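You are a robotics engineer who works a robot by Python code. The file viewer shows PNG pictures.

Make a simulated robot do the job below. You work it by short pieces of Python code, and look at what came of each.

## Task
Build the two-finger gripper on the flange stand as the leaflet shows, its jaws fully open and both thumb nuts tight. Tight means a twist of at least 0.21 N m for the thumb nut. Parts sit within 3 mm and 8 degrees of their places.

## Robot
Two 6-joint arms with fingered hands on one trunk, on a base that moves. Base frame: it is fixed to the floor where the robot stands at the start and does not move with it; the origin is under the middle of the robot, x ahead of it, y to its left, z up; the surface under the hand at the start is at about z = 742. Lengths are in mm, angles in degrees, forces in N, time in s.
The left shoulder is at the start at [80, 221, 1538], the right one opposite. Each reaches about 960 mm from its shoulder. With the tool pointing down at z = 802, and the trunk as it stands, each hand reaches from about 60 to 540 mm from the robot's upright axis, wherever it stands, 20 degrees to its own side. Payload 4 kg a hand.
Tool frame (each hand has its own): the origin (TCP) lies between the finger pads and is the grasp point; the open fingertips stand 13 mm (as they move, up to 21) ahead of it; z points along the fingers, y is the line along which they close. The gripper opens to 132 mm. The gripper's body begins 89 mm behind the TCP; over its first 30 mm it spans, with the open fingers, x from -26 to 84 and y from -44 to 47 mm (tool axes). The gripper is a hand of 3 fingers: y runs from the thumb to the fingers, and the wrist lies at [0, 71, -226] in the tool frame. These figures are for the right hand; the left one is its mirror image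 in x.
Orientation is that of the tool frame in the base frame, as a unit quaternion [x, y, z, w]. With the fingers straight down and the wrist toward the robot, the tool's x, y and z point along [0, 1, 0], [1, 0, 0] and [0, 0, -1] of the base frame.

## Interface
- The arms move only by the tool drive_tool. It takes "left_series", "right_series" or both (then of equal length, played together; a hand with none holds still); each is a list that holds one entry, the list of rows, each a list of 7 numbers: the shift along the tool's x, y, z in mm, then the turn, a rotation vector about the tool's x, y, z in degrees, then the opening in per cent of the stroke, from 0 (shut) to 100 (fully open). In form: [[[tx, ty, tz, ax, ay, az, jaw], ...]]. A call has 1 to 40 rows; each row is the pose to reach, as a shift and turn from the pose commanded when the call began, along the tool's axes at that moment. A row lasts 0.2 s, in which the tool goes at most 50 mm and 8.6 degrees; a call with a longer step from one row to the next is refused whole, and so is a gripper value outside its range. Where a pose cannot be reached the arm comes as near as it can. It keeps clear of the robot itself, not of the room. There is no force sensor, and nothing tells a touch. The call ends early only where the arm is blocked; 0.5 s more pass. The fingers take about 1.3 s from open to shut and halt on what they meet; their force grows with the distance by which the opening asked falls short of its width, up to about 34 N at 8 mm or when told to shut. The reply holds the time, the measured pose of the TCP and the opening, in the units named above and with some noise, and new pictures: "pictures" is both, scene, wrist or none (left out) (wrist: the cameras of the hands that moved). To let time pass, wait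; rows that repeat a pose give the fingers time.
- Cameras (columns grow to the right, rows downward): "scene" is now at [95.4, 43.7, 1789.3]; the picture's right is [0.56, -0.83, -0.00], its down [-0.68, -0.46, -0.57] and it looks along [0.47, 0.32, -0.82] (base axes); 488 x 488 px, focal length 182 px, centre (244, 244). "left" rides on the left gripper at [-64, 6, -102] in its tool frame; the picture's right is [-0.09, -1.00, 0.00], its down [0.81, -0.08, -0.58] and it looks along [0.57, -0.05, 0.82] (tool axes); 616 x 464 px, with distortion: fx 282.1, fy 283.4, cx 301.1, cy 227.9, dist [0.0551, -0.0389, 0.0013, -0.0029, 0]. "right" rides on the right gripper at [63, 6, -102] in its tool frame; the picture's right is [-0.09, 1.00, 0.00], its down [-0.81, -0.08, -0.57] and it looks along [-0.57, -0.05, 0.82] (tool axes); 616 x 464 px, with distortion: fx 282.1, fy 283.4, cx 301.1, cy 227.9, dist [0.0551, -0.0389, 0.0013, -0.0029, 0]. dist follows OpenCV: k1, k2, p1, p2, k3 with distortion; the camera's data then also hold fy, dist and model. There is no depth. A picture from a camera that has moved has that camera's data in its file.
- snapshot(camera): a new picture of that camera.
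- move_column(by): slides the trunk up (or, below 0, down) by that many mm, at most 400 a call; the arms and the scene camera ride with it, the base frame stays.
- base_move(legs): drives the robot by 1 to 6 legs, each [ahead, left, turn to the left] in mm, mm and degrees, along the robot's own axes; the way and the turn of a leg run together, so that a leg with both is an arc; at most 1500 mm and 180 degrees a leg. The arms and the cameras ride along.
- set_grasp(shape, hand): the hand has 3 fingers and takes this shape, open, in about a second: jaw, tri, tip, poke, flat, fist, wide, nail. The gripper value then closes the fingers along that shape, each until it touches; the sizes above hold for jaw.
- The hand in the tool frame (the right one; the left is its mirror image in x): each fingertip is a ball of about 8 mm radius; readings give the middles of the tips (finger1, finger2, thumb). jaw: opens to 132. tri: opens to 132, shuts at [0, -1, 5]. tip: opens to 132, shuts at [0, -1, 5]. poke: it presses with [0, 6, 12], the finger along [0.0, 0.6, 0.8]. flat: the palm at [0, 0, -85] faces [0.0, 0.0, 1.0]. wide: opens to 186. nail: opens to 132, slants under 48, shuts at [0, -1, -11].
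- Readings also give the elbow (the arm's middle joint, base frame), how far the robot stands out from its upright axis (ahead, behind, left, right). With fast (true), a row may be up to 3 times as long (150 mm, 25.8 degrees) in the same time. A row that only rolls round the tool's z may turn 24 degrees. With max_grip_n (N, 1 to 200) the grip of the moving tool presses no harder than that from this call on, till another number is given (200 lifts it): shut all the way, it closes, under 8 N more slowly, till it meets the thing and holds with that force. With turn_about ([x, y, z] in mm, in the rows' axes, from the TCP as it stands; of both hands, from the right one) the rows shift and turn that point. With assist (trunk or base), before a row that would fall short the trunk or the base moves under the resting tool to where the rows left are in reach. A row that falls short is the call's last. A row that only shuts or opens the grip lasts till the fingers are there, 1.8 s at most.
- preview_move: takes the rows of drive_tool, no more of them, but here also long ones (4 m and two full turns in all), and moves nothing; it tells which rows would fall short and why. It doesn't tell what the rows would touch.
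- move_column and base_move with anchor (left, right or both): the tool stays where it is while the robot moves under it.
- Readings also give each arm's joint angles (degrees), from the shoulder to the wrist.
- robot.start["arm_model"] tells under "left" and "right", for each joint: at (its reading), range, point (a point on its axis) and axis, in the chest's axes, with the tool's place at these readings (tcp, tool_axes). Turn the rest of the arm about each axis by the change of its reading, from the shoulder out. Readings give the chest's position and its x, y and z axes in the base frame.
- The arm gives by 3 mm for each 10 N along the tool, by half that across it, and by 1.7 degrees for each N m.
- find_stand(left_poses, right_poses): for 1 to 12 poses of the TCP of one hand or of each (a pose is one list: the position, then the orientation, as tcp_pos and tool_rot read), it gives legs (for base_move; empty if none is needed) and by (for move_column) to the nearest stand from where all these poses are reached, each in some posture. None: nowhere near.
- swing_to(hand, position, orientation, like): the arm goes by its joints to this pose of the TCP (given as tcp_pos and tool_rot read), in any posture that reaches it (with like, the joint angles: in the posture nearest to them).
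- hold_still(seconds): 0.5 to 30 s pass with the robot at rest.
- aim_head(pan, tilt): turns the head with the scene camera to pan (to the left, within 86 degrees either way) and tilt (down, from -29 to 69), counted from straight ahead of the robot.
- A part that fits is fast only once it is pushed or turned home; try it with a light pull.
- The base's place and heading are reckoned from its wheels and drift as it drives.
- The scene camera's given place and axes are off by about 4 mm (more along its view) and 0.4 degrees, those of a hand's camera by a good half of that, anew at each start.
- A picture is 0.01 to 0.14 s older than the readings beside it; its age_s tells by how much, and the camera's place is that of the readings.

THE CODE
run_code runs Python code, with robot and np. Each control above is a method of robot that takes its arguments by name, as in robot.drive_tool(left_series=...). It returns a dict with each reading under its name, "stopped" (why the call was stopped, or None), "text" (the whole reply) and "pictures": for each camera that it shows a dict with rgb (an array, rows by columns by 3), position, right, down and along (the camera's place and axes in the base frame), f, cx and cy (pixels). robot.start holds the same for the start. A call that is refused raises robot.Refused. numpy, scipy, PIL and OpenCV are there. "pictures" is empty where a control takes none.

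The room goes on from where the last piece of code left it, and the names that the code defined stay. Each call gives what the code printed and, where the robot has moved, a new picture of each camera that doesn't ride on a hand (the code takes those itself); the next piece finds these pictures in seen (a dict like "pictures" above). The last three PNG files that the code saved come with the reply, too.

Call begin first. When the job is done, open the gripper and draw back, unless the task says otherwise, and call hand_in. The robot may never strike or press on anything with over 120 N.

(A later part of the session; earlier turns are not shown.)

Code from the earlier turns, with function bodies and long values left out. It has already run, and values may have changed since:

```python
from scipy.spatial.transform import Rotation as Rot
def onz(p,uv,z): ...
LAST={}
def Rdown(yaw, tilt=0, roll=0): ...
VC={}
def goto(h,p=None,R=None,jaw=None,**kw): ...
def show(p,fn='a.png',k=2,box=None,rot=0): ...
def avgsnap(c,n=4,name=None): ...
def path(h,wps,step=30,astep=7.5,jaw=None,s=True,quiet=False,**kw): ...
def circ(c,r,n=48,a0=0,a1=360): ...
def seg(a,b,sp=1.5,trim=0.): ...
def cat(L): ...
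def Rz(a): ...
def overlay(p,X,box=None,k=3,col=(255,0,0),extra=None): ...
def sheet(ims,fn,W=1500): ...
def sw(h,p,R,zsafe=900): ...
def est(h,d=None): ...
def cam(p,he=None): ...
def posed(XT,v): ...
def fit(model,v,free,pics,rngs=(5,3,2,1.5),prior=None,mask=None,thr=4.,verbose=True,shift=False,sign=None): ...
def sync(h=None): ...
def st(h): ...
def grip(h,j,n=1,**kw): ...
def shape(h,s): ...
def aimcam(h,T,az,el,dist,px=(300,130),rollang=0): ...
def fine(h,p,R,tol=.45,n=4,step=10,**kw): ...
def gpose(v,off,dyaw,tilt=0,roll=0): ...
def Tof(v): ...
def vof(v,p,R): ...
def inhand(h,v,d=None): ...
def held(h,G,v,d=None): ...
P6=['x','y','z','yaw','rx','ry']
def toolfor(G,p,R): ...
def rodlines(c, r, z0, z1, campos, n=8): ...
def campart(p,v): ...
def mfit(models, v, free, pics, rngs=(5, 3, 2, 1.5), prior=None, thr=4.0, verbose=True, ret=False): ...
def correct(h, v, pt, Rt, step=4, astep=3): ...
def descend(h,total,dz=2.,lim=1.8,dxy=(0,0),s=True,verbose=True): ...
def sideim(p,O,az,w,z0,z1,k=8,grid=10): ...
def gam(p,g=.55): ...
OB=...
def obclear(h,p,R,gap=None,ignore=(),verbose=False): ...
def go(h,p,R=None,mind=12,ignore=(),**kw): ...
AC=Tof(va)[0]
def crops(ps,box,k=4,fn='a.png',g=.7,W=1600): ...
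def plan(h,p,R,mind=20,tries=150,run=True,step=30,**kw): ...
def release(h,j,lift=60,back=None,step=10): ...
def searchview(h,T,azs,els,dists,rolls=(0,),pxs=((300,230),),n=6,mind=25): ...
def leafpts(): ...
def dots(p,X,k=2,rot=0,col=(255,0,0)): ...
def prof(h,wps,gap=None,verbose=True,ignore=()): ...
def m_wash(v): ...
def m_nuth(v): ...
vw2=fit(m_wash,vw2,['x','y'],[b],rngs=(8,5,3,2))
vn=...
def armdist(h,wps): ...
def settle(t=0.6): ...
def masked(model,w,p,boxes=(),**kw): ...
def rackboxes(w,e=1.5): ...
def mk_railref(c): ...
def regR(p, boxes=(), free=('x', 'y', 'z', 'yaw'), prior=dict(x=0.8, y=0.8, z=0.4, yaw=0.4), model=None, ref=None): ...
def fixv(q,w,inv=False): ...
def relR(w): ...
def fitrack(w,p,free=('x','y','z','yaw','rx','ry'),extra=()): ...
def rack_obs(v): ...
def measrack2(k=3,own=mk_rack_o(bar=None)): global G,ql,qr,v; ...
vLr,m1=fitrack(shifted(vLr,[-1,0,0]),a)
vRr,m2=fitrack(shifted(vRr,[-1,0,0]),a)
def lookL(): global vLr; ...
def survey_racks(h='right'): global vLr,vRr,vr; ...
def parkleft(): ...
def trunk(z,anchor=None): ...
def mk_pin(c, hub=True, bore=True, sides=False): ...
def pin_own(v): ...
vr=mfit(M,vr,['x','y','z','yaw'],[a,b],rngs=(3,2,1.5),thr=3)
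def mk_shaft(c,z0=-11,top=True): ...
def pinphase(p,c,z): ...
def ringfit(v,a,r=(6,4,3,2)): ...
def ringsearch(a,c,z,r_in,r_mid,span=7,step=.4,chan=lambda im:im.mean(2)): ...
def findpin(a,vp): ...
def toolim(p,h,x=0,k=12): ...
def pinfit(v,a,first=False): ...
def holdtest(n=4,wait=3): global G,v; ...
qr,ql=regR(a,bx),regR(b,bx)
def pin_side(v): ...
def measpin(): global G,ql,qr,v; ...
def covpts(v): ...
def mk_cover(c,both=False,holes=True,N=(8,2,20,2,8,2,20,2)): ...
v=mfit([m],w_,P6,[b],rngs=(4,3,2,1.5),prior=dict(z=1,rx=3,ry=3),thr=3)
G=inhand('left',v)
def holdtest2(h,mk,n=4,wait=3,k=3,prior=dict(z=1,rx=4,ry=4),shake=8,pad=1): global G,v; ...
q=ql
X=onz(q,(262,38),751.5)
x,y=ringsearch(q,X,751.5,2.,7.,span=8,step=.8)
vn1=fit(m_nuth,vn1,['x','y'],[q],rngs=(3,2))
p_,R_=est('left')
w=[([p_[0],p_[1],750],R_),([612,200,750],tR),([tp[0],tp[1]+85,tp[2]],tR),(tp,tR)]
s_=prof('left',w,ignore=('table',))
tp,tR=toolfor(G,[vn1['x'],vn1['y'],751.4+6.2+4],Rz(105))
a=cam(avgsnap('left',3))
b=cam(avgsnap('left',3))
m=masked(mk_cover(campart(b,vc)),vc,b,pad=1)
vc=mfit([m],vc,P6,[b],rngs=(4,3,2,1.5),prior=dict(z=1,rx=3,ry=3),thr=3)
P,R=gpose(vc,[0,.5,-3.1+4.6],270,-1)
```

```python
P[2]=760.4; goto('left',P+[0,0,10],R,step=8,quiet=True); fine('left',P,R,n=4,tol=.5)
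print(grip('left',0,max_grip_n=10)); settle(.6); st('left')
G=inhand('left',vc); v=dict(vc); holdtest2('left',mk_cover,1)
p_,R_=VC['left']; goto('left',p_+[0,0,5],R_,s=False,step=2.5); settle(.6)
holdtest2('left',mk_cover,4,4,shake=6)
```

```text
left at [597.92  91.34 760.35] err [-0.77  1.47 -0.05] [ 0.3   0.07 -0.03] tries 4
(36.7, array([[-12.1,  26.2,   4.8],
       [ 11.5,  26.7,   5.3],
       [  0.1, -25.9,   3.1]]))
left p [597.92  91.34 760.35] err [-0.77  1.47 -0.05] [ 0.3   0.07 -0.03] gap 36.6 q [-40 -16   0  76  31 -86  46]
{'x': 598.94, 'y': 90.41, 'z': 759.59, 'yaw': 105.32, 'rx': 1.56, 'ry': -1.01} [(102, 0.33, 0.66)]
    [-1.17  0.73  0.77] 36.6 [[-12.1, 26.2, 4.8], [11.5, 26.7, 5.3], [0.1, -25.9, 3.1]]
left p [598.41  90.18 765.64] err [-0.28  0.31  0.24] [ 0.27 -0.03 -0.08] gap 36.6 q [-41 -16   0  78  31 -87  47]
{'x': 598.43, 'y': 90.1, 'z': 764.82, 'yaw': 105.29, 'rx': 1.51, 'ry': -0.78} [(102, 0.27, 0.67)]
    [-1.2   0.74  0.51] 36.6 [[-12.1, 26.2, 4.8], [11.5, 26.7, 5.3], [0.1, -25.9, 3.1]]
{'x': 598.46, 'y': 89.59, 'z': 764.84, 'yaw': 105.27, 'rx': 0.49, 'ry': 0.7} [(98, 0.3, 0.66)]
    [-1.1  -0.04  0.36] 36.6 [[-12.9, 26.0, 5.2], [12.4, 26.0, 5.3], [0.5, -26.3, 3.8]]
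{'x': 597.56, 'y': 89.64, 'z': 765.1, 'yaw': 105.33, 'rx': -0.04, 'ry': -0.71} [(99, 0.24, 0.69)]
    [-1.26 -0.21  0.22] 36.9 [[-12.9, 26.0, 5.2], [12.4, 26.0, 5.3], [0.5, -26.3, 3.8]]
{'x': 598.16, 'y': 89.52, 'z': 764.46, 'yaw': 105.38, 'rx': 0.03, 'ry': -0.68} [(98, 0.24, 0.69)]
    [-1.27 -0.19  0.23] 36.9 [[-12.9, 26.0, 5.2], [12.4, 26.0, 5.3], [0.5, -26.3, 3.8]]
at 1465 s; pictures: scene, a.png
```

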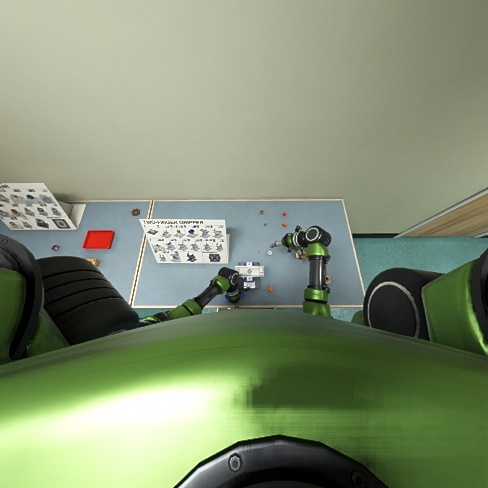

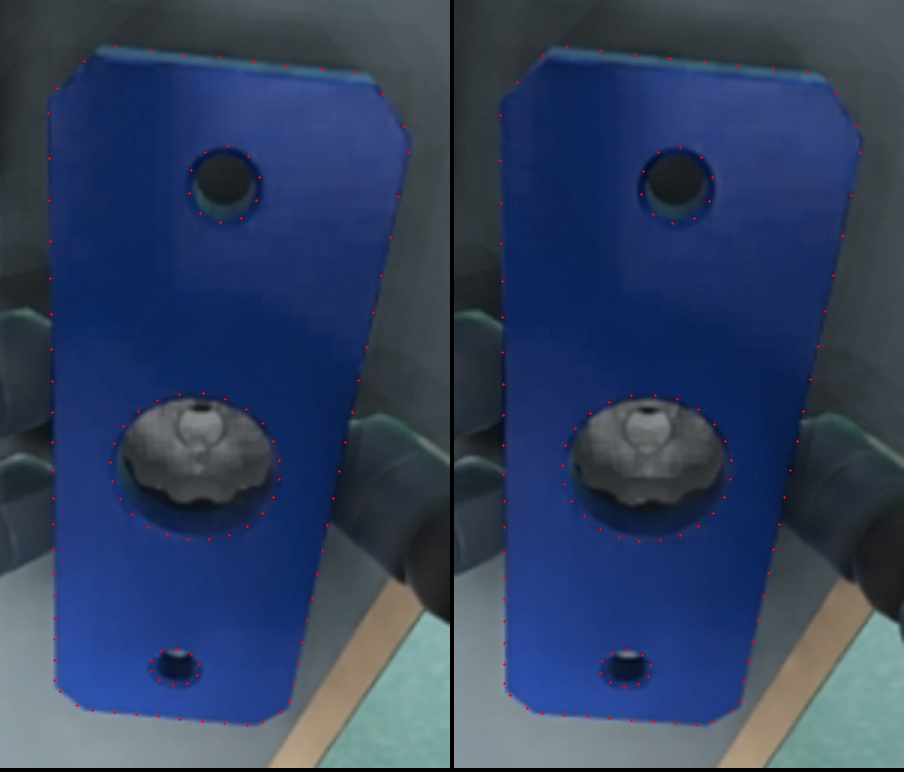

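```python
c0,R0=Tof(vr); RC=np.array([719.2,11.2,0]); tp,tR=toolfor(G,[RC[0],RC[1],860+22+6.2],Rz(180.2)); p_,R_=est('left')
w=[([598,110,800],R_),([600,120,850],Rdown(50)),([610,110,895],Rdown(80)),(tp+[0,0,8],tR),(tp,tR)]
s_=prof('left',w+[(tp-[0,0,42],tR)],ignore=('table','rail','ears','shaft')); assert s_>15
path('left',w,step=10,astep=4); settle(.5)
o=searchview('right',AC+[0,0,72],(235,250,290,305,320),(10,18),(210,240),(0,15,-15),((300,300),),n=10)
```

```text
margin 21.3 leaflet 116 obst -2 j6 57 q [-37. -13.   0.  90.  37. -57. 112.]
left p [718.9   12.2  889.62] err [0.97 0.81 1.2 ] [-0.48  0.22  0.07] gap 36.9 q [-37 -15   0 100  34 -63 117]
53 (305, 18, 210, -15, (300, 300)) [785. -71. 852.] [  3. -13.   0.  85.  61. -61. 112.]
50 (290, 10, 240, -15, (300, 300)) [ 771. -111.  843.] [ 17. -16.   0.  82.  68. -61. 111.]
50 (305, 18, 240, -15, (300, 300)) [801. -94. 861.] [  8. -11.   0.  85.  60. -65. 111.]
49 (305, 10, 210, -15, (300, 300)) [784. -69. 838.] [  7.  -9.   0.  75.  67. -66. 109.]
48 (290, 10, 210, -15, (300, 300)) [761. -83. 838.] [ 10. -18.   0.  83.  70. -55. 112.]
46 (290, 18, 240, -15, (300, 300)) [ 772. -111.  861.] [ 11. -20.   0.  92.  61. -55. 115.]
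46 (320, 18, 210, 0, (300, 300)) [797. -59. 852.] [ -6.  -4.   0.  79.  46. -69. 125.]
45 (290, 18, 210, -15, (300, 300)) [762. -84. 852.] [  4. -21.   0.  91.  63. -48. 117.]
45 (305, 10, 240, 0, (300, 300)) [793. -99. 843.] [  6.  -5.   0.  76.  51. -68. 127.]
45 (305, 10, 240, -15, (300, 300)) [801. -94. 843.] [ 11.  -6.   0.  74.  65. -70. 108.]
at 1473 s; pictures: scene
```

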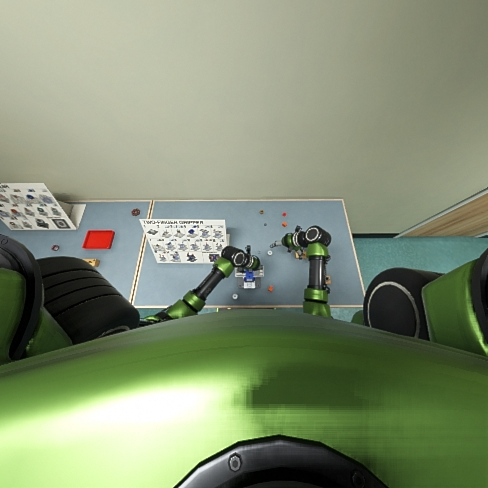

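```python
P,R=aimcam('right',AC+[0,0,72],288,14,230,(300,300),-15); print(armdist('right',[(P,R)])); plan('right',P,R); settle(.6)
a=cam(avgsnap('right',3)); b=cam(avgsnap('left',3)); v=held('left',G,v)
def covbox(w): return [(w,(-51,-21,-7),(51,21,1))]
m=masked(mk_cover(campart(b,v)),v,b,pad=1); v=mfit([m],v,P6,[b],rngs=(3,2,1.5),prior=dict(z=1,rx=2,ry=2),thr=3); G=inhand('left',v); print(G[0])
bx=rackboxes(vLr)+rackboxes(vRr)+covbox(v); qr,ql=regR(a,bx),regR(b,bx); v=fixv(ql,v)
def mk_rods(c,z0=843-840.2,z1=858-840.2):
    def m(v): return cat([rodlines([38,0],3,z0,z1,c,7),rodlines([-38,0],3,z0,z1,c,7)])
    return m
vrod=dict(x=719.2,y=11.2,z=840.2,yaw=.2,rx=0,ry=0); M=[masked(mk_rods(campart(q,vrod)),vrod,q,bx) for q in (qr,ql)]; vrod=mfit(M,vrod,['x','y','yaw'],[qr,ql],rngs=(3,2,1.5),thr=3)
sheet([overlay(gam(q,.7),np.r_[posed(m(vrod),vrod)[0],posed(mk_cover(campart(q,v),True)(v),v)[0]],k=k) for q,m,k in zip((qr,ql),M,(6,3))],'a.png',1800)
```

```text
66.8859543017501
right p [ 763.95 -106.15  850.45] err [-0.39 -2.46  0.77] [-0.02 -0.42 -0.05] gap 131.4 q [ 14 -20   0  89  66 -56 113]
{'x': 719.74, 'y': 12.01, 'z': 888.9, 'yaw': -179.56, 'rx': -0.11, 'ry': 0.2} [(103, 0.38, 0.63)]
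[-1.15 -0.33  0.19]
reg right [-0.39 -0.26 -0.42] 0.04 132
reg left [-0.75  0.48  0.11] -0.07 66
numpy/_core/fromnumeric.py:3860: RuntimeWarning: Mean of empty slice.
  return _methods._mean(a, axis=axis, dtype=dtype,
numpy/_core/_methods.py:144: RuntimeWarning: invalid value encountered in scalar divide
  ret = ret.dtype.type(ret / rcount)
code50:30: RuntimeWarning: Mean of empty slice.
  if verbose: print({k:round(v[k],2) for k in free},[(len(r),float(np.median(np.abs(r)).round(2)),float((np.abs(r)<.6).mean().round(2))) for r in res(v)])
{'x': 717.83, 'y': 23.44, 'yaw': 17.79} [(24, 0.19, 0.83), (0, nan, nan)]
at 1476 s; pictures: scene, a.png
```

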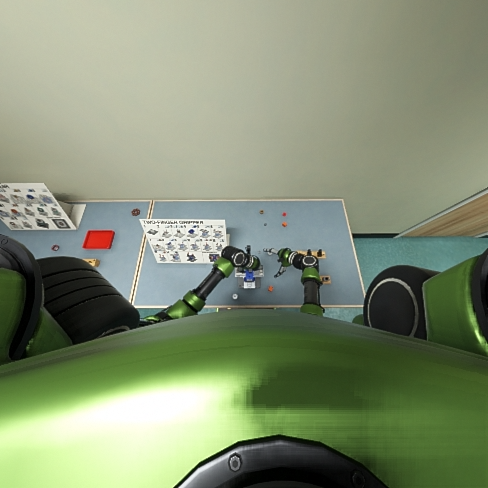

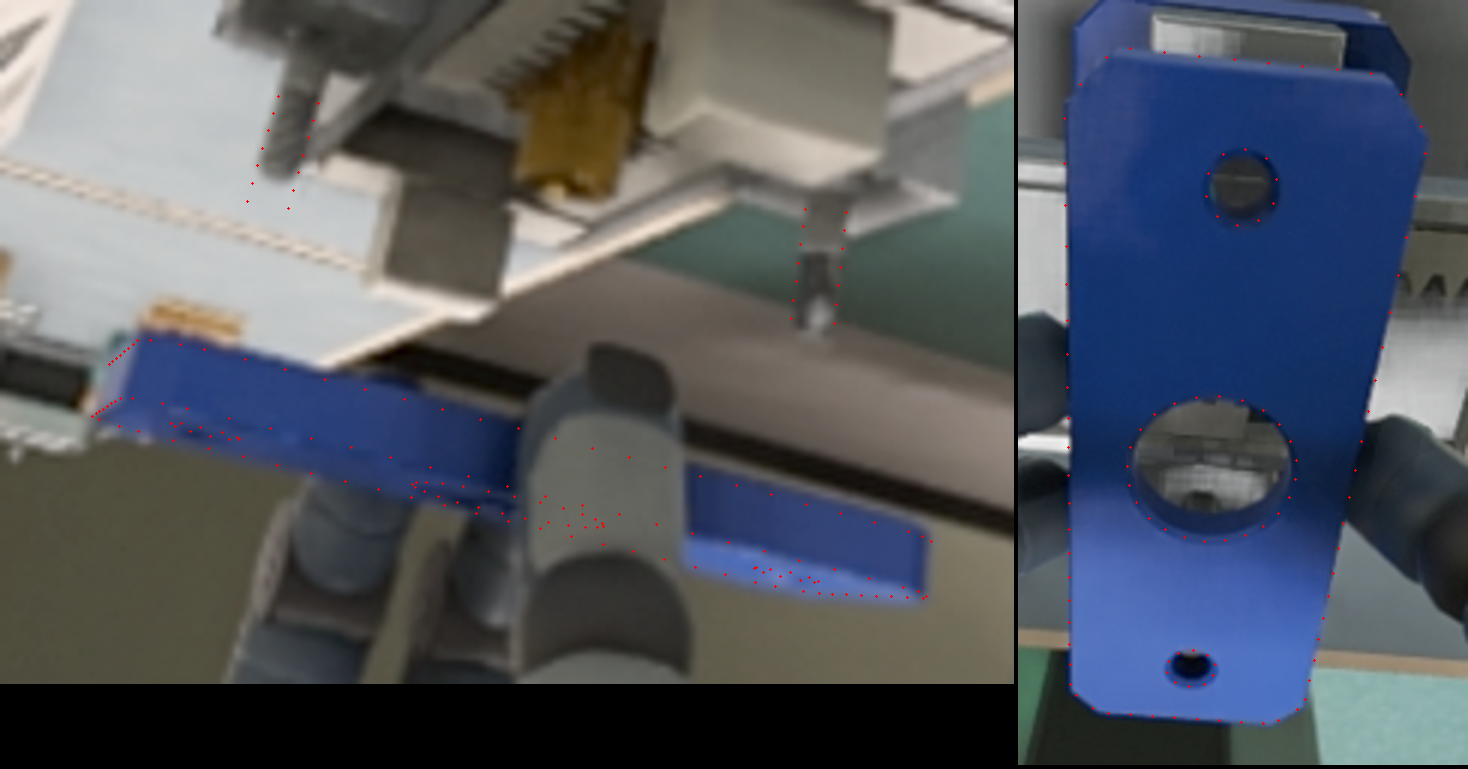

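```python
go('left',est('left')[0]+[0,38,8],step=10); settle(.6)
a=cam(avgsnap('right',3)); b=cam(avgsnap('left',3)); w_=held('left',G,v)
bx=rackboxes(vLr)+rackboxes(vRr)+covbox(w_); qr,ql=regR(a,bx),regR(b,bx)
def mk_rods(c,z0=3,z1=17.5,top=True):
    def m(v): return cat([rodlines([38,0],3,z0,z1,c,7),rodlines([-38,0],3,z0,z1,c,7)]+([circ([s*38,0,v['zt']],2.1,8) for s in (1,-1)] if top else []))
    return m
vrod=dict(x=719.2,y=10.9,z=840.2,yaw=.2,rx=0,ry=0,zt=20); M=[masked(mk_rods(campart(q,vrod),top=q is ql),vrod,q,bx,pad=0) for q in (qr,ql)]; vrod=mfit(M,vrod,['x','y','yaw'],[qr,ql],rngs=(3,2,1.5),prior=dict(y=1,yaw=1),thr=3); print(relR(vrod))
sheet([overlay(gam(q,.7),np.r_[posed(m(vrod),vrod)[0]],k=k) for q,m,k in zip((qr,ql),M,(6,5))],'a.png',1800)
```

```text
left p [718.21  50.82 897.15] err [-0.38  0.48  0.06] [ 0.33 -0.04 -0.04] gap 36.9 q [-31 -19   0 104  36 -67 112]
reg right [-0.6  -0.24 -0.4 ] -0.23 132
reg left [-1.09  0.13  0.18] 0.0 72
{'x': 719.28, 'y': 11.3, 'yaw': -0.42} [(26, 0.39, 0.62), (26, 0.41, 0.62)]
[ 0.21 -0.14 -0.1 ]
at 1478 s; pictures: scene, a.png
```

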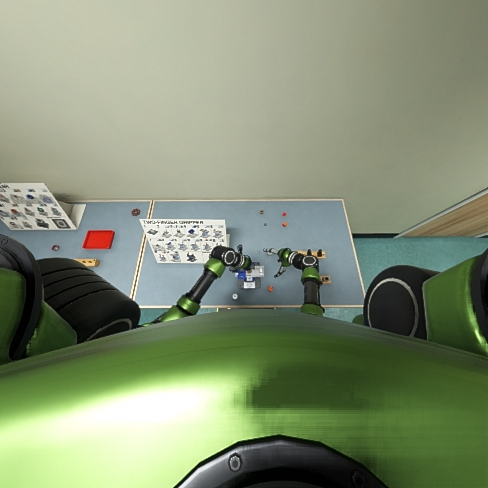

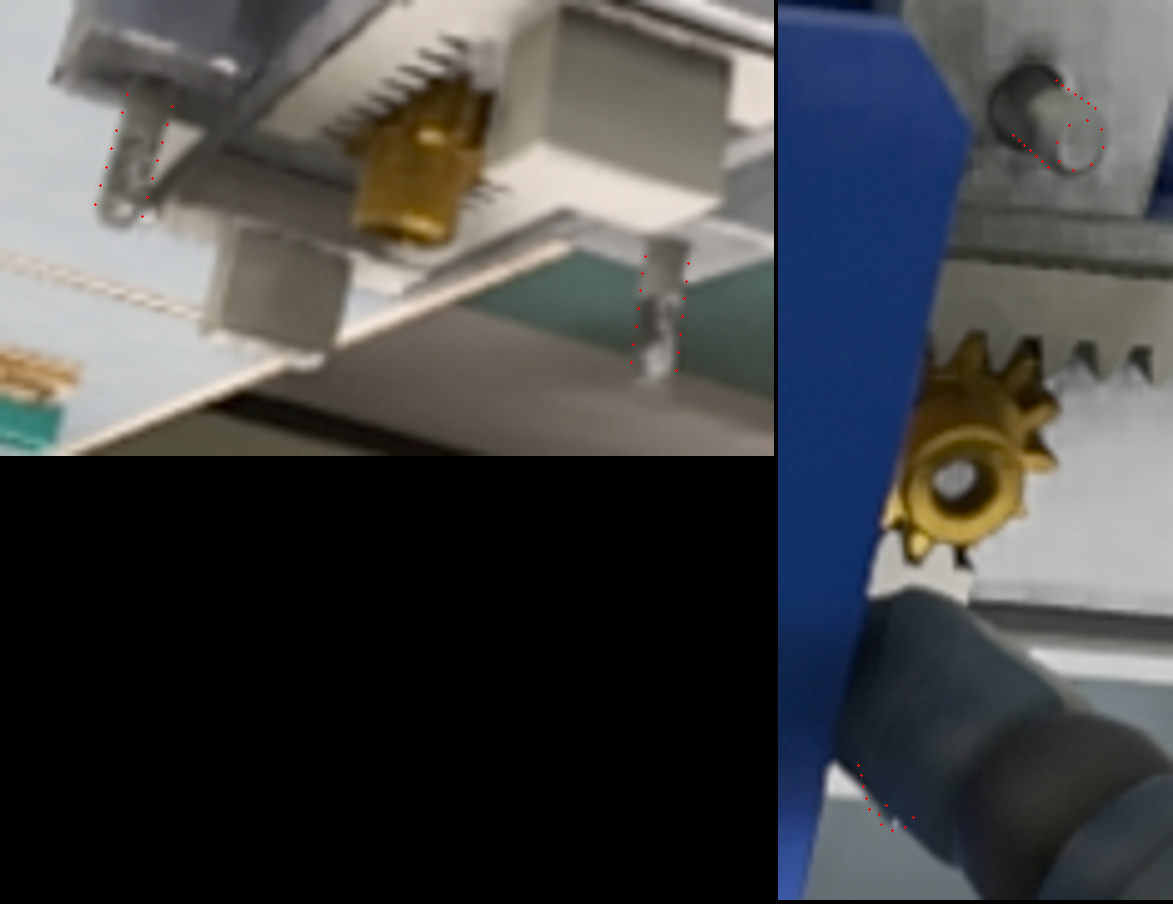

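```python
vrod.update(x=719.2,y=10.95,yaw=.13)
def cov_obs(v):
    a,b,c,H=v['a'],v['b'],v['c'],v['H']
    return cat([seg([-a+c,b,-H],[a-c,b,-H],-20,1.5),seg([-a+c,-b,0],[a-c,-b,0],-20,1.5),seg([a-c,b,0],[a-c,b,-H],-3,1.2),seg([a,b-c,0],[a,b-c,-H],-3,1.2),seg([-a,-b+c,0],[-a,-b+c,-H],-3,1.2)])
def meascov():
    global v,G,qr,ql
    a=cam(avgsnap('right',3)); b=cam(avgsnap('left',3)); w=held('left',G,v)
    m=masked(mk_cover(campart(b,w)),w,b,pad=1); w=mfit([m],w,P6,[b],rngs=(3,2,1.5),prior=dict(z=.6,rx=1.5,ry=1.5),thr=3,verbose=False); G=inhand('left',w)
    bx=rackboxes(vLr)+rackboxes(vRr)+covbox(w); qr,ql=regR(a,bx),regR(b,bx); v=fixv(ql,w)
    print('cover top',Tof(v)[0]-[719.2,10.95,0],'yaw',round(v['yaw'],2),round(v['rx'],2),round(v['ry'],2),G[0])
    sheet([overlay(gam(q,.7),np.r_[posed(mk_rods(campart(q,vrod),top=False)(vrod),vrod)[0],posed(mm(v),v)[0]],k=k) for q,mm,k in zip((qr,ql),(cov_obs,m),(6,3))],'a.png',1800)
def alignW(h,pt,Rt,mfun,tol=.45,n=4,atol=.7):
    pt=np.array(pt,float)
    for i in range(n):
        correct(h,v,pt,Rt); mfun(); c,R=Tof(v); e=c-pt; a=np.degrees(Rot.from_matrix(R@Rt.T).magnitude())
        if np.hypot(*e[:2])<tol and a<atol: break
    print('aligned',e,a.round(2))
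v=held('left',G,v); tp,tR=toolfor(G,[720.1,10.8,886],Rz(180.13)); go('left',tp,tR,step=10); settle(.5); meascov()
alignW('left',[719.2,10.95,869.3],Rz(180.13),meascov)
ok=descend('left',9,1.5,1.5); meascov()
```

```text
left p [719.8   10.11 886.88] err [ 0.85 -1.03  0.68] [-0.29 -0.1   0.31] gap 36.9 q [-37 -15   0  99  35 -62 116]
reg right [-0.55 -0.2  -0.38] 0.01 132
reg left [-1.08  0.47  0.18] -0.08 58
cover top [  1.06  -0.49 887.05] yaw -179.62 0.32 0.14 [-1.21 -0.3   0.11]
reg right [-0.45 -0.23 -0.34] -0.05 116
reg left [-1.13  0.42  0.14] -0.08 62
cover top [ -0.25   0.56 868.87] yaw 179.84 -0.28 0.23 [-1.19 -0.3   0.01]
reg right [-0.49 -0.28 -0.31] -0.02 117
reg left [-1.03  0.2   0.13] 0.01 62
cover top [ -0.62  -0.24 869.57] yaw -179.6 -0.33 0.18 [-1.2 -0.3 -0. ]
reg right [-0.51 -0.27 -0.32] -0.0 116
reg left [-0.17  0.04  0.11] -0.03 69
cover top [ -0.46  -0.02 869.38] yaw -179.74 -0.29 -0.31 [-1.02 -0.35 -0.03]
reg right [-0.58 -0.26 -0.33] -0.16 118
reg left [-1.11  0.35  0.12] -0.15 61
cover top [  0.7   -0.25 869.58] yaw 179.81 0.16 0.28 [-1.04 -0.4  -0.03]
aligned [ 0.7  -0.25  0.28] 0.45
down 1.5 z 867.62 err [ 0.01  0.2  -0.31] [-0.02  0.09 -0.04] 36.9
down 3.0 z 865.2 err [-0.19  0.38 -1.23] [0.02 0.13 0.01] 36.9
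down 4.5 z 864.16 err [-0.72  0.79 -0.77] [-0.02  0.09 -0.01] 36.9
down 6.0 z 862.85 err [-0.38  0.2  -0.58] [-0.02  0.16 -0.01] 36.9
down 7.5 z 861.01 err [-0.68  0.38 -0.92] [ 0.04  0.07 -0.08] 36.5
down 9.0 z 859.9 err [-0.09  0.61 -0.53] [-0.03  0.14  0.06] 36.5
reg right [-0.67 -0.27 -0.3 ] -0.06 101
reg left [-1.12  0.04  0.2 ] -0.04 63
cover top [  0.42  -0.04 860.11] yaw 179.98 -0.05 -0.01 [-0.86 -0.5  -0.  ]
at 1492 s; pictures: scene, a.png
```

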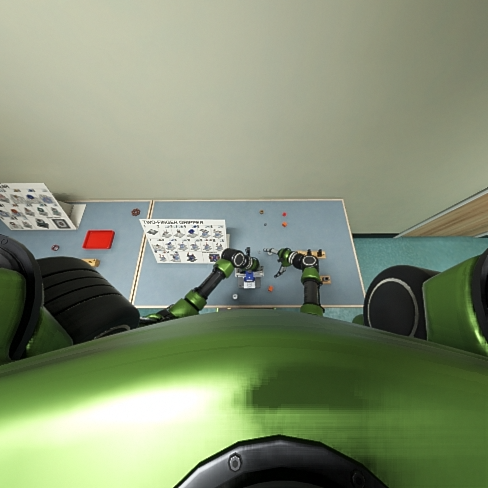

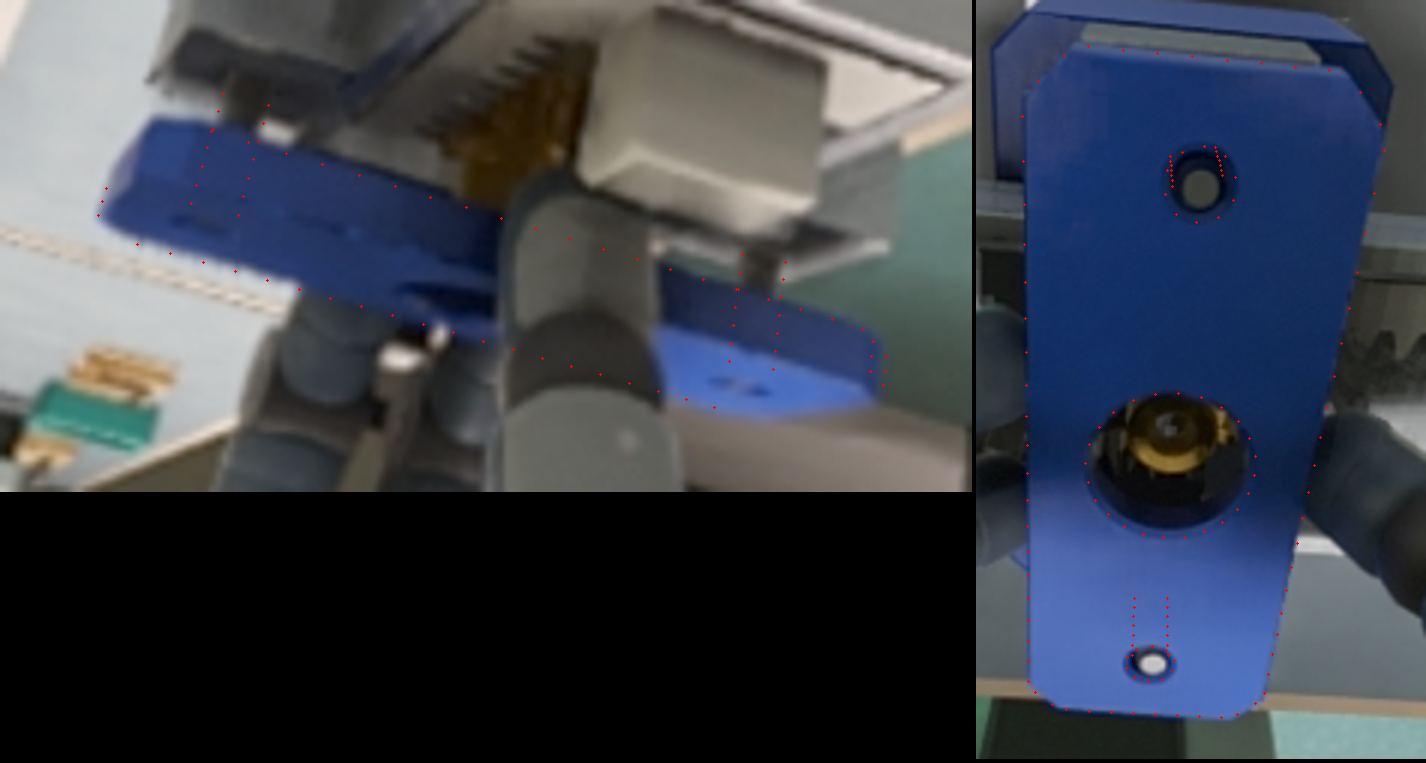

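```python
ok=descend('left',4.6,1.5,1.5,s=False); st('left')
release('left',34,45,back=0); grip('left',100); go('left',[735,5,915],Rdown(90)); settle(.6)
a=cam(avgsnap('right',3)); b=cam(avgsnap('left',3)); vc=dict(v,x=719.2,y=10.95,z=846.4,rx=0,ry=0)
bx=rackboxes(vLr)+rackboxes(vRr)+covbox(vc); qr,ql=regR(a,bx),regR(b,bx)
M=[masked(cov_obs,vc,qr,rackboxes(vRr)),masked(mk_cover(campart(ql,vc)),vc,ql)]; vc=mfit(M,vc,P6,[qr,ql],rngs=(3,2,1.5),thr=3); print(relR(vc))
sheet([overlay(gam(q,.7),np.r_[posed(mm(vc),vc)[0]],k=k) for q,mm,k in zip((qr,ql),M,(6,4))],'a.png',1800); show(gam(b,.8),'b.png',2)
```

```text
down 1.5 z 858.16 err [-1.1   1.15 -0.76] [0.03 0.11 0.07] 36.5
down 3.0 z 856.86 err [-0.02  1.   -0.57] [0.03 0.06 0.02] 36.5
down 4.5 z 855.68 err [ 0.19  0.69 -0.25] [-0.    0.07  0.08] 36.5
down 4.6 z 855.64 err [-0.18  0.8  -0.19] [0.04 0.14 0.02] 36.5
left p [719.8   11.56 855.64] err [-0.18  0.8  -0.19] [0.04 0.14 0.02] gap 36.5 q [-36 -14   0  92  38 -59 112]
left p [719.49  11.66 899.19] err [-0.49  0.9  -1.64] [ 0.04  0.07 -0.04] gap 45.2 q [-36 -15   0 101  36 -64 116]
left p [735.88   4.97 915.32] err [ 0.88 -0.03  0.32] [0.21 0.14 0.13] gap 131.7 q [-36 -13   0 102  34 -67 119]
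reg right [-0.6  -0.35 -0.28] -0.05 74
reg left [-1.1   0.38  0.25] -0.1 96
{'x': 719.22, 'y': 11.03, 'z': 848.04, 'yaw': 180.28, 'rx': -2.61, 'ry': -0.28} [(41, 0.34, 0.76), (106, 0.35, 0.75)]
[ 0.18 -0.41  7.73]
at 1504 s; pictures: scene, a.png, b.png
```

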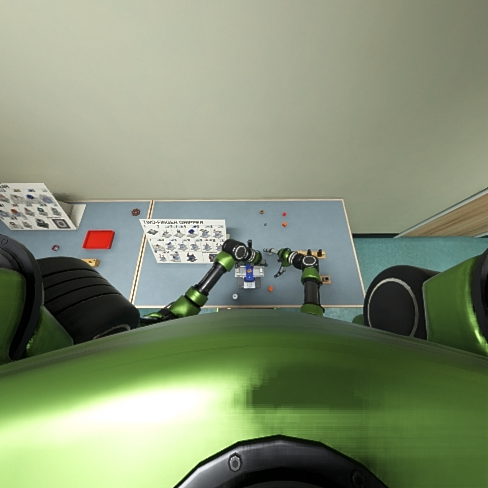

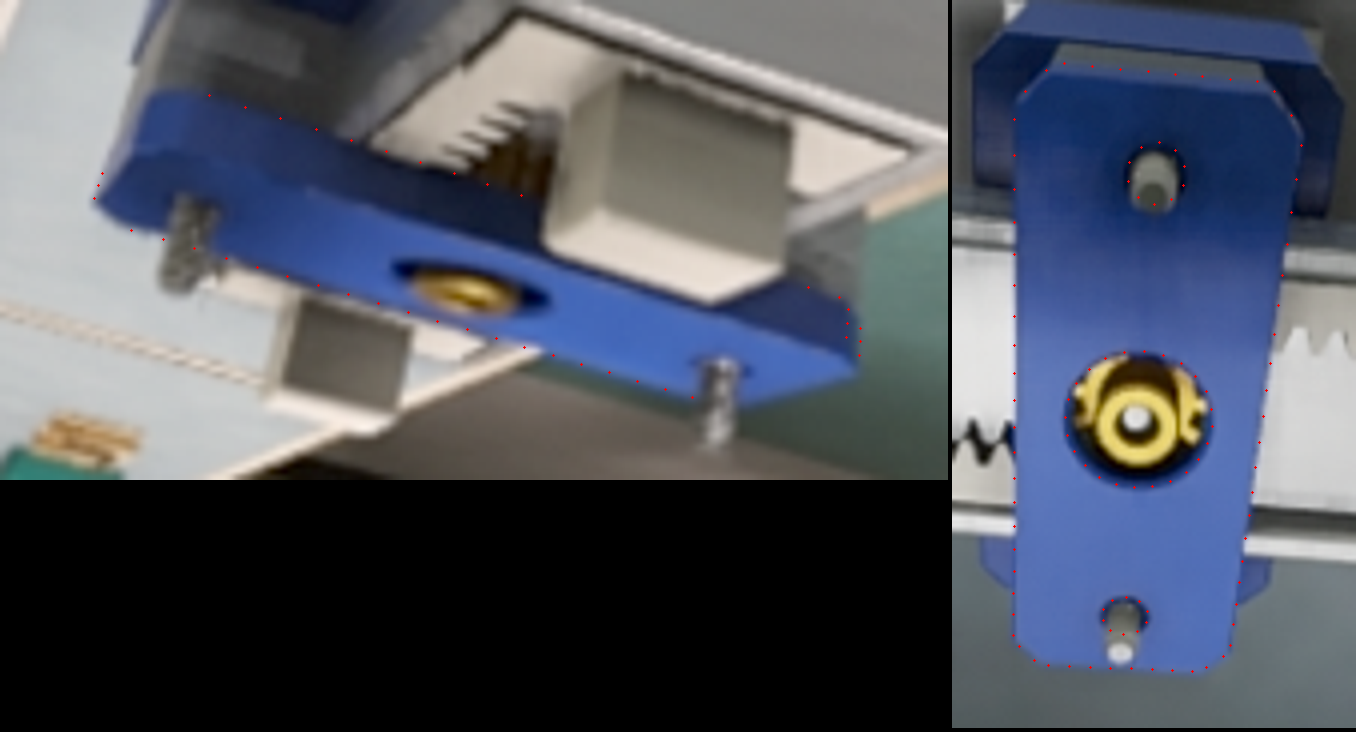

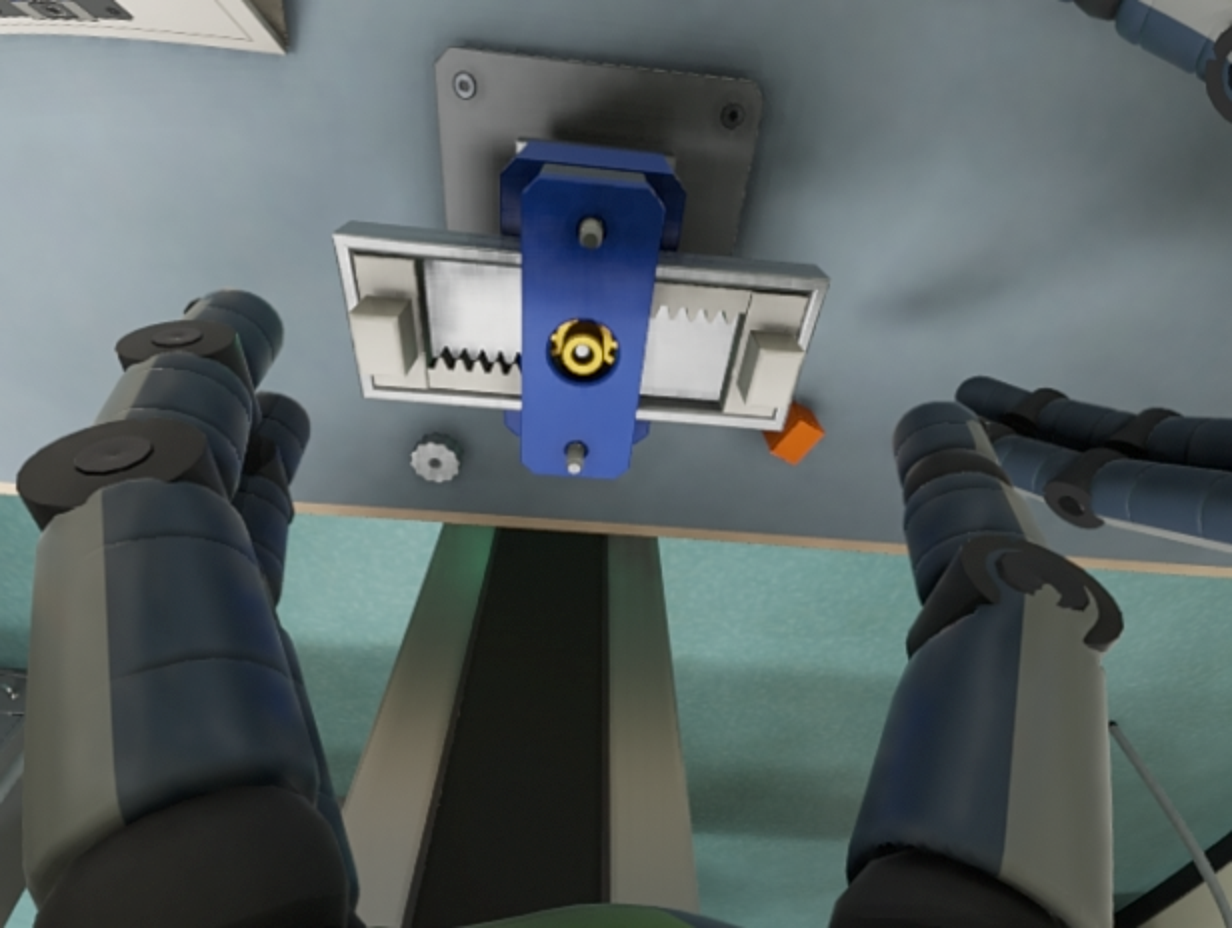

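```python
vc.update(rx=0,ry=0,H=7.5); vc=mfit(M,vc,['x','y','z','yaw','H','ry'],[qr,ql],rngs=(3,2,1.5),thr=3); print(relR(vc),'bottom rel rail',relR(vc)[2]-vc['H'])
sheet([sideim(gam(qr,.6),(719.2,-9),270,62,826,866,k=12,grid=10)],'a.png',1800)
OB['cover']=(668,770,-10,32,848.2)
```

```text
{'x': 719.36, 'y': 11.24, 'z': 848.56, 'yaw': 180.28, 'H': 7.43, 'ry': -0.13} [(39, 0.38, 0.69), (106, 0.35, 0.76)]
[ 0.32 -0.2   8.26] bottom rel rail 0.8220468342958291
at 1504 s; pictures: a.png
```

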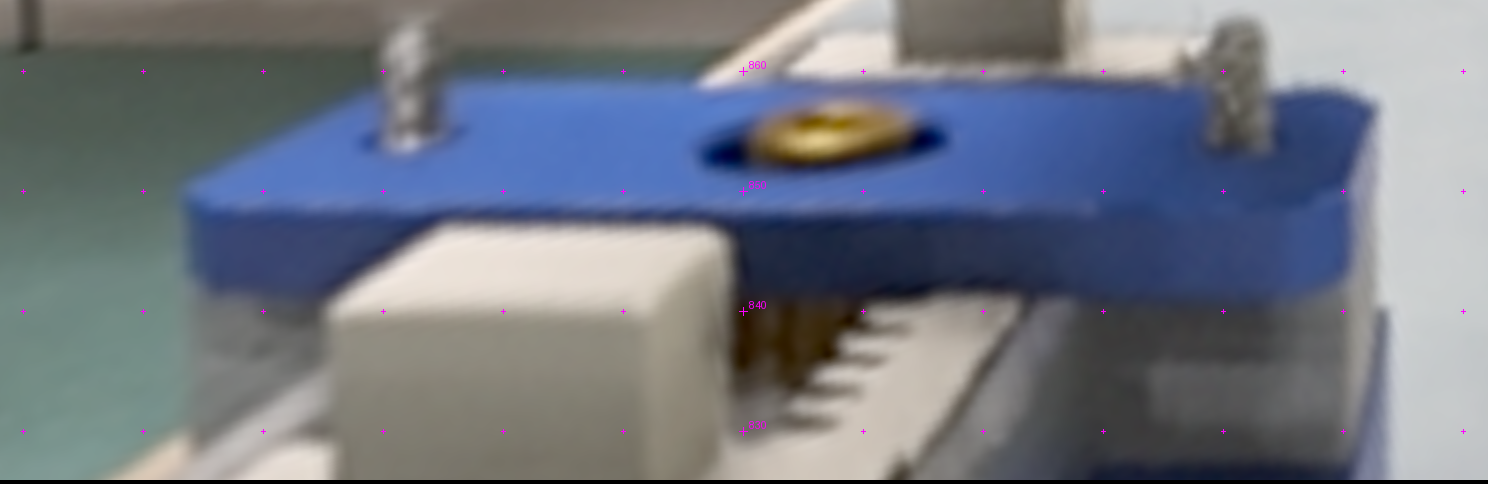

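```python
vc['H']=7.1
go('right',[850,-110,880],Rdown(255))
plan('left',[640,150,930],Rdown(80))
PO,RO=aimcam('left',AC+[0,0,72],138,16,235,(300,300))
sw('left',PO+[-10,30,70],RO,zsafe=870); go('left',PO,RO)
shape('right','nail'); grip('right',22)
go('right',[866,-54,800],Rdown(268)); settle(.6); a=cam(avgsnap('right',3))
def findwash(a,w,span=6):
    x,y=ringsearch(a,(w['x'],w['y']),w['z'],2.4,6.2,span=span,step=.6); w=fit(m_wash,dict(w,x=x,y=y),['x','y'],[a],rngs=(2,1.5)); overlay(gam(a,.8),posed(m_wash(w),w)[0],k=6).save('a.png'); return w
vw2=findwash(a,dict(vw2,z=744.1))
```

```text
right p [ 849.49 -108.19  880.16] err [-0.51  1.81  0.16] [ 0.14  0.53 -0.11] gap 131.4 q [ -3  -6   0  90  40 -74 100]
left p [641.   149.64 929.67] err [ 1.   -0.36 -0.33] [-0.27 -0.35  0.08] gap 131.7 q [-10 -34   0 119  40 -85  86]
swing clearance 144 861
Traceback (most recent call last):
  File "code219", line 5, in <module>
    sw('left',PO+[-10,30,70],RO,zsafe=870); go('left',PO,RO)
    ~~^^^^^^^^^^^^^^^^^^^^^^^^^^^^^^^^^^^^
  File "code35", line 19, in sw
    cl,zm=swingchk(h,q); print('swing clearance',round(cl),round(zm)); assert cl>40 and zm>zsafe
                                                                              ^^^^^^^^^^^^^^^^^^
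AssertionError
at 1508 s; pictures: scene
```

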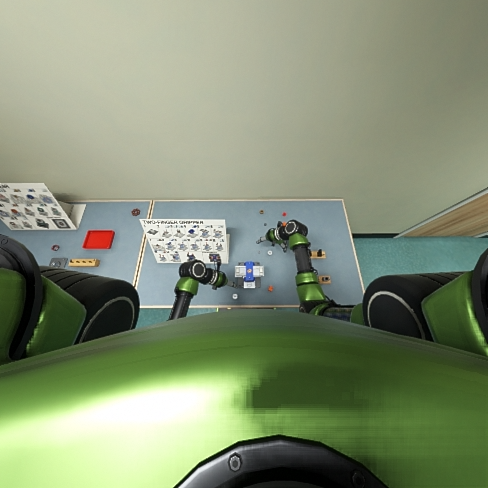

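```python
go('left',[640,170,980],Rdown(85))
sw('left',PO+[-10,40,120],RO,zsafe=890); go('left',PO,RO)
shape('right','nail'); grip('right',22)
go('right',[866,-54,800],Rdown(268)); settle(.6); a=cam(avgsnap('right',3))
def findwash(a,w,span=6):
    x,y=ringsearch(a,(w['x'],w['y']),w['z'],2.4,6.2,span=span,step=.6); w=fit(m_wash,dict(w,x=x,y=y),['x','y'],[a],rngs=(2,1.5)); overlay(gam(a,.8),posed(m_wash(w),w)[0],k=6).save('a.png'); return w
vw2=findwash(a,dict(vw2,z=744.1))
```

```text
left p [639.   170.97 978.77] err [-1.    0.97 -1.23] [0.12 0.09 0.01] gap 131.7 q [ -2 -37   0 128  40 -92  89]
swing clearance 169 911
left p [616.04 134.18 974.78] err [-0.01  1.64 -0.81] [ 0.13 -0.08  0.02] gap 131.7 q [-88 -45   0 127 -43 -95 -37]
left p [625.08  93.58 856.01] err [-0.97  1.04  0.41] [ 0.14 -0.12  0.17] gap 131.7 q [-85 -32   0 101 -44 -84 -30]
right p [868.05 -54.96 799.29] err [ 2.05 -0.96 -0.71] [-0.2  -0.22 -0.1 ] gap 28.9 q [-11   5   0  64  43 -65  85]
{'x': 857.52, 'y': -52.15} n 44 med 0.09 inl 1.0
at 1519 s; pictures: scene, a.png
```

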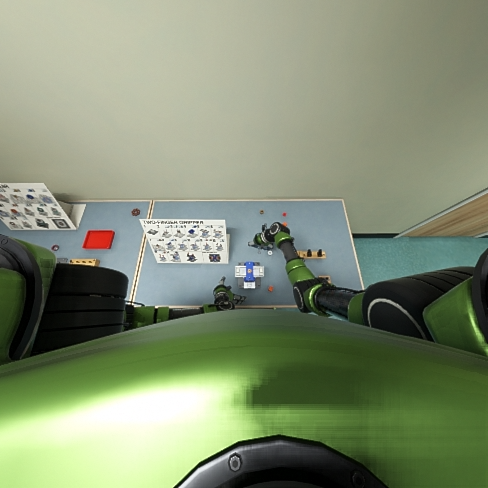

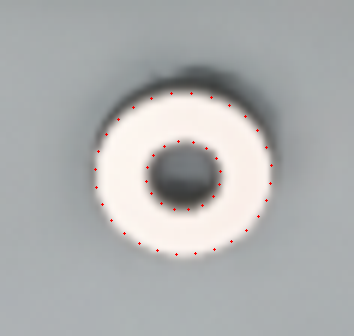

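```python
def mk_wash(c=None): return m_wash
def pickwash(w,yaw,h='right',ign=('table','w2','nut2')):
    global v,G
    R=Rdown(yaw,1); P=np.array([w['x'],w['y'],750.])+Rz(yaw)@[1.5,0,0]
    go(h,P+[0,0,30],R,ignore=ign,step=15,astep=5); goto(h,P+[0,0,5],R,step=10,quiet=True); fine(h,P,R,n=3,tol=.6)
    a=cam(avgsnap(h,3)); w=fit(m_wash,w,['x','y'],[a],rngs=(3,2,1.5)); off=inhand(h,w)[0]; print('off',off)
    d=R@np.array([off[0],off[1]+1.5,0]); sync(h); p_=VC[h][0]; goto(h,np.r_[p_[:2]+d[:2],745],R,s=False,step=3,quiet=True)
    ok=descend(h,8,1.2,1.3,s=False); assert not ok
    print(grip(h,0,max_grip_n=5)); settle(.6); st(h); zt=est(h)[0][2]
    p_,R_=VC[h]; goto(h,np.r_[p_[:2],zt+5],R_,s=False,step=3); settle(.6)
    tp,tR=est(h); v=vof(w,tp+tR@[0,-3,-3],np.eye(3)); a=cam(avgsnap(h,3)); x,y=ringsearch(a,(v['x'],v['y']),v['z'],2.4,5.2,span=4,step=.5); v.update(x=x,y=y); G=inhand(h,v)
    crops([a],(240,160,400,290),k=6,fn='b.png',g=.8)
pickwash(vw2,320); holdtest2('right',mk_wash,3,3,k=8,prior=dict(z=.7,rx=8,ry=8,yaw=.01),shake=5,pad=-1.5)
```

```text
right p [859.64 -51.84 781.26] err [0.97 1.27 1.26] [ 0.02 -0.17  0.11] gap 28.9 q [-13  18   0  41  31 -87  43]
right at [858.14 -53.5  753.21] err [-0.53 -0.39  3.21] [-0.09  0.32 -0.26] tries 3
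{'x': 858.23, 'y': -51.99} n 42 med 0.22 inl 0.9
off [ 1.25 -0.72  9.13]
STOPPED None [('right hand out of reach, approached as far as the arm can', 'row 1 (row 1: the arm is stretched; short by 3.0 mm and 0.0 degrees)')]
right p [857.08 -54.4  752.27] err [-2.46 -1.36  7.27] [-0.08  0.37 -0.31] gap 28.9 q [-12  31   0  11  33 -73  34]
Traceback (most recent call last):
  File "code221", line 13, in <module>
    pickwash(vw2,320); holdtest2('right',mk_wash,3,3,k=8,prior=dict(z=.7,rx=8,ry=8,yaw=.01),shake=5,pad=-1.5)
    ~~~~~~~~^^^^^^^^^
  File "code221", line 7, in pickwash
    d=R@np.array([off[0],off[1]+1.5,0]); sync(h); p_=VC[h][0]; goto(h,np.r_[p_[:2]+d[:2],745],R,s=False,step=3,quiet=True)
                                                               ~~~~^^^^^^^^^^^^^^^^^^^^^^^^^^^^^^^^^^^^^^^^^^^^^^^^^^^^^^^
  File "code6", line 38, in goto
    def goto(h,p=None,R=None,jaw=None,**kw): return path(h,[(p,R,jaw)],**kw)
                                                    ~~~~^^^^^^^^^^^^^^^^^^^^
  File "code16", line 13, in path
    print('STOPPED',r['stopped'],[(k,r[k]) for k in odd]); st(h); raise RuntimeError('stopped')
                                                                  ^^^^^^^^^^^^^^^^^^^^^^^^^^^^^
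RuntimeError: stopped
at 1528 s; pictures: scene
```

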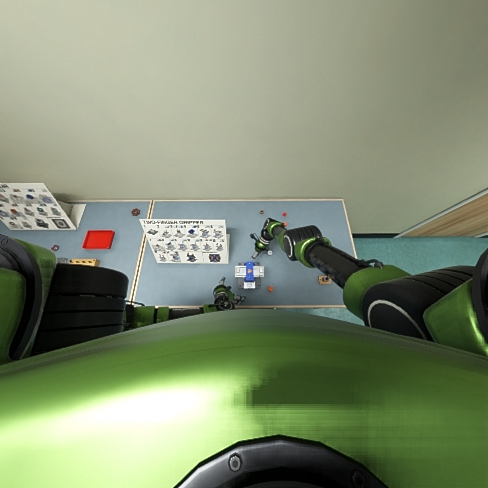

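```python
sync('right'); goto('right',[857,-53,790],Rdown(315),step=10); go('right',[850,-53,880],Rdown(290))
trunk(1480,'left')
def pickwash(w,yaw,h='right',ign=('table','w2','nut2')):
    global v,G
    R=Rdown(yaw,1); P=np.array([w['x'],w['y'],750.])+Rz(yaw)@[1.5,0,0]
    assert prof(h,[(P+[0,0,30],R),(P-[0,0,13],R)],ignore=ign)>20
    go(h,P+[0,0,30],R,ignore=ign,step=15,astep=5); goto(h,P+[0,0,5],R,step=10,quiet=True); fine(h,P,R,n=3,tol=.6)
    a=cam(avgsnap(h,3)); w=fit(m_wash,w,['x','y'],[a],rngs=(3,2,1.5)); off=inhand(h,w)[0]; print('off',off)
    d=R@np.array([off[0],off[1]+1.5,0]); sync(h); p_=VC[h][0]; goto(h,np.r_[p_[:2]+d[:2],745],R,s=False,step=3,quiet=True)
    ok=descend(h,8,1.2,1.3,s=False); assert not ok
    print(grip(h,0,max_grip_n=5)); settle(.6); st(h); zt=est(h)[0][2]
    p_,R_=VC[h]; goto(h,np.r_[p_[:2],zt+5],R_,s=False,step=3); settle(.6)
    tp,tR=est(h); v=vof(w,tp+tR@[0,-3,-3],np.eye(3)); a=cam(avgsnap(h,3)); x,y=ringsearch(a,(v['x'],v['y']),v['z'],2.4,5.2,span=4,step=.5); v.update(x=x,y=y); G=inhand(h,v)
    crops([a],(240,160,400,290),k=6,fn='b.png',g=.8)
pickwash(vw2,320); holdtest2('right',mk_wash,3,3,k=8,prior=dict(z=.7,rx=8,ry=8,yaw=.01),shake=5,pad=-1.5)
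```

```text
right p [857.76 -52.87 788.79] err [ 0.76  0.13 -1.21] [ 0.05 -0.31  0.39] gap 28.9 q [-13  15   0  48  33 -87  48]
right p [850.62 -55.07 879.58] err [ 0.62 -2.07 -0.42] [-0.02  0.27 -0.11] gap 28.9 q [-11   2   0  81  39 -90  79]
chest [ 419.47   26.35 1480.8 ] [-731.0, 109.0] epoch 19
left p [625.91  92.16 856.93] err [0. 0. 0.] [-0. -0. -0.] gap 131.7 q [-84 -37   0 117 -44 -92 -38]
right p [851.3  -56.15 800.7 ] err [0. 0. 0.] [-0.  0.  0.] gap 28.9 q [-11   2   0  81  39 -90  79]
epoch 19 4 [ 417.91   25.81 1480.7 ]
margin 12.7 leaflet 97 obst 24 j6 92 q [-13.  14.   0.  53.  32. -94.  48.]
right p [858.7  -52.69 779.37] err [ 0.02  0.43 -0.63] [-0.02 -0.32 -0.16] gap 28.9 q [ -13   10    0   68   32 -102   53]
right at [858.64 -52.46 750.43] err [-0.03  0.65  0.43] [ 0.25 -0.25 -0.01] tries 3
{'x': 858.8, 'y': -52.77} n 43 med 0.27 inl 0.93
off [-0.18  0.43  6.32]
down 1.2 z 743.02 err [-0.63  0.29 -0.78] [-0.31 -0.03 -0.  ] 28.9
down 2.4 z 742.58 err [ 0.24  0.5  -0.02] [-0.28 -0.15 -0.03] 28.9
down 3.6 z 741.48 err [-0.18 -0.52  0.08] [-0.31 -0.15  0.01] 28.9
down 4.8 z 740.18 err [-0.8  -0.72 -0.02] [-0.38 -0.03 -0.08] 28.7
down 6.0 z 740.23 err [-0.05 -0.89  1.23] [-0.14  0.09  0.03] 29.3
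down 7.2 z 740.04 err [-0.44 -0.4   2.24] [-0.04  0.24  0.07] 28.8
(9.3, array([[ 12.4,   8.2, -11.1],
       [-12.1,   8.7, -12. ],
       [  0.1, -16.9, -12. ]]))
right p [859.96 -53.94 739.18] err [-0.05 -0.1   1.38] [-0.16  0.06  0.06] gap 9.0 q [-13  14   0  55  31 -95  48]
right p [860.35 -54.88 743.22] err [ 0.34 -1.04 -0.96] [-0.3  -0.05  0.03] gap 7.5 q [-13  13   0  57  31 -96  48]
{'x': 855.13, 'y': -53.07, 'z': 746.3, 'yaw': -0.0, 'rx': -5.2, 'ry': -3.51} [(28, 0.24, 0.82)]
    [-1.32 -4.27 -3.04] 7.5 [[12.4, 8.2, -11.1], [-12.1, 8.7, -12.0], [-0.5, -15.1, -13.7]]
{'x': 856.04, 'y': -53.53, 'z': 746.76, 'yaw': 0.05, 'rx': -2.87, 'ry': -3.43} [(28, 0.17, 0.86)]
    [-1.35 -3.5  -3.01] 7.6 [[12.4, 8.2, -11.1], [-12.1, 8.7, -12.0], [0.5, -13.9, -13.5]]
{'x': 856.9, 'y': -53.16, 'z': 746.92, 'yaw': -0.0, 'rx': -5.73, 'ry': -3.44} [(27, 0.18, 0.85)]
    [-1.3  -3.71 -3.05] 7.8 [[12.4, 8.2, -11.1], [-12.1, 8.7, -12.0], [0.5, -13.9, -13.5]]
at 1561 s; pictures: scene, b.png, a.png
```

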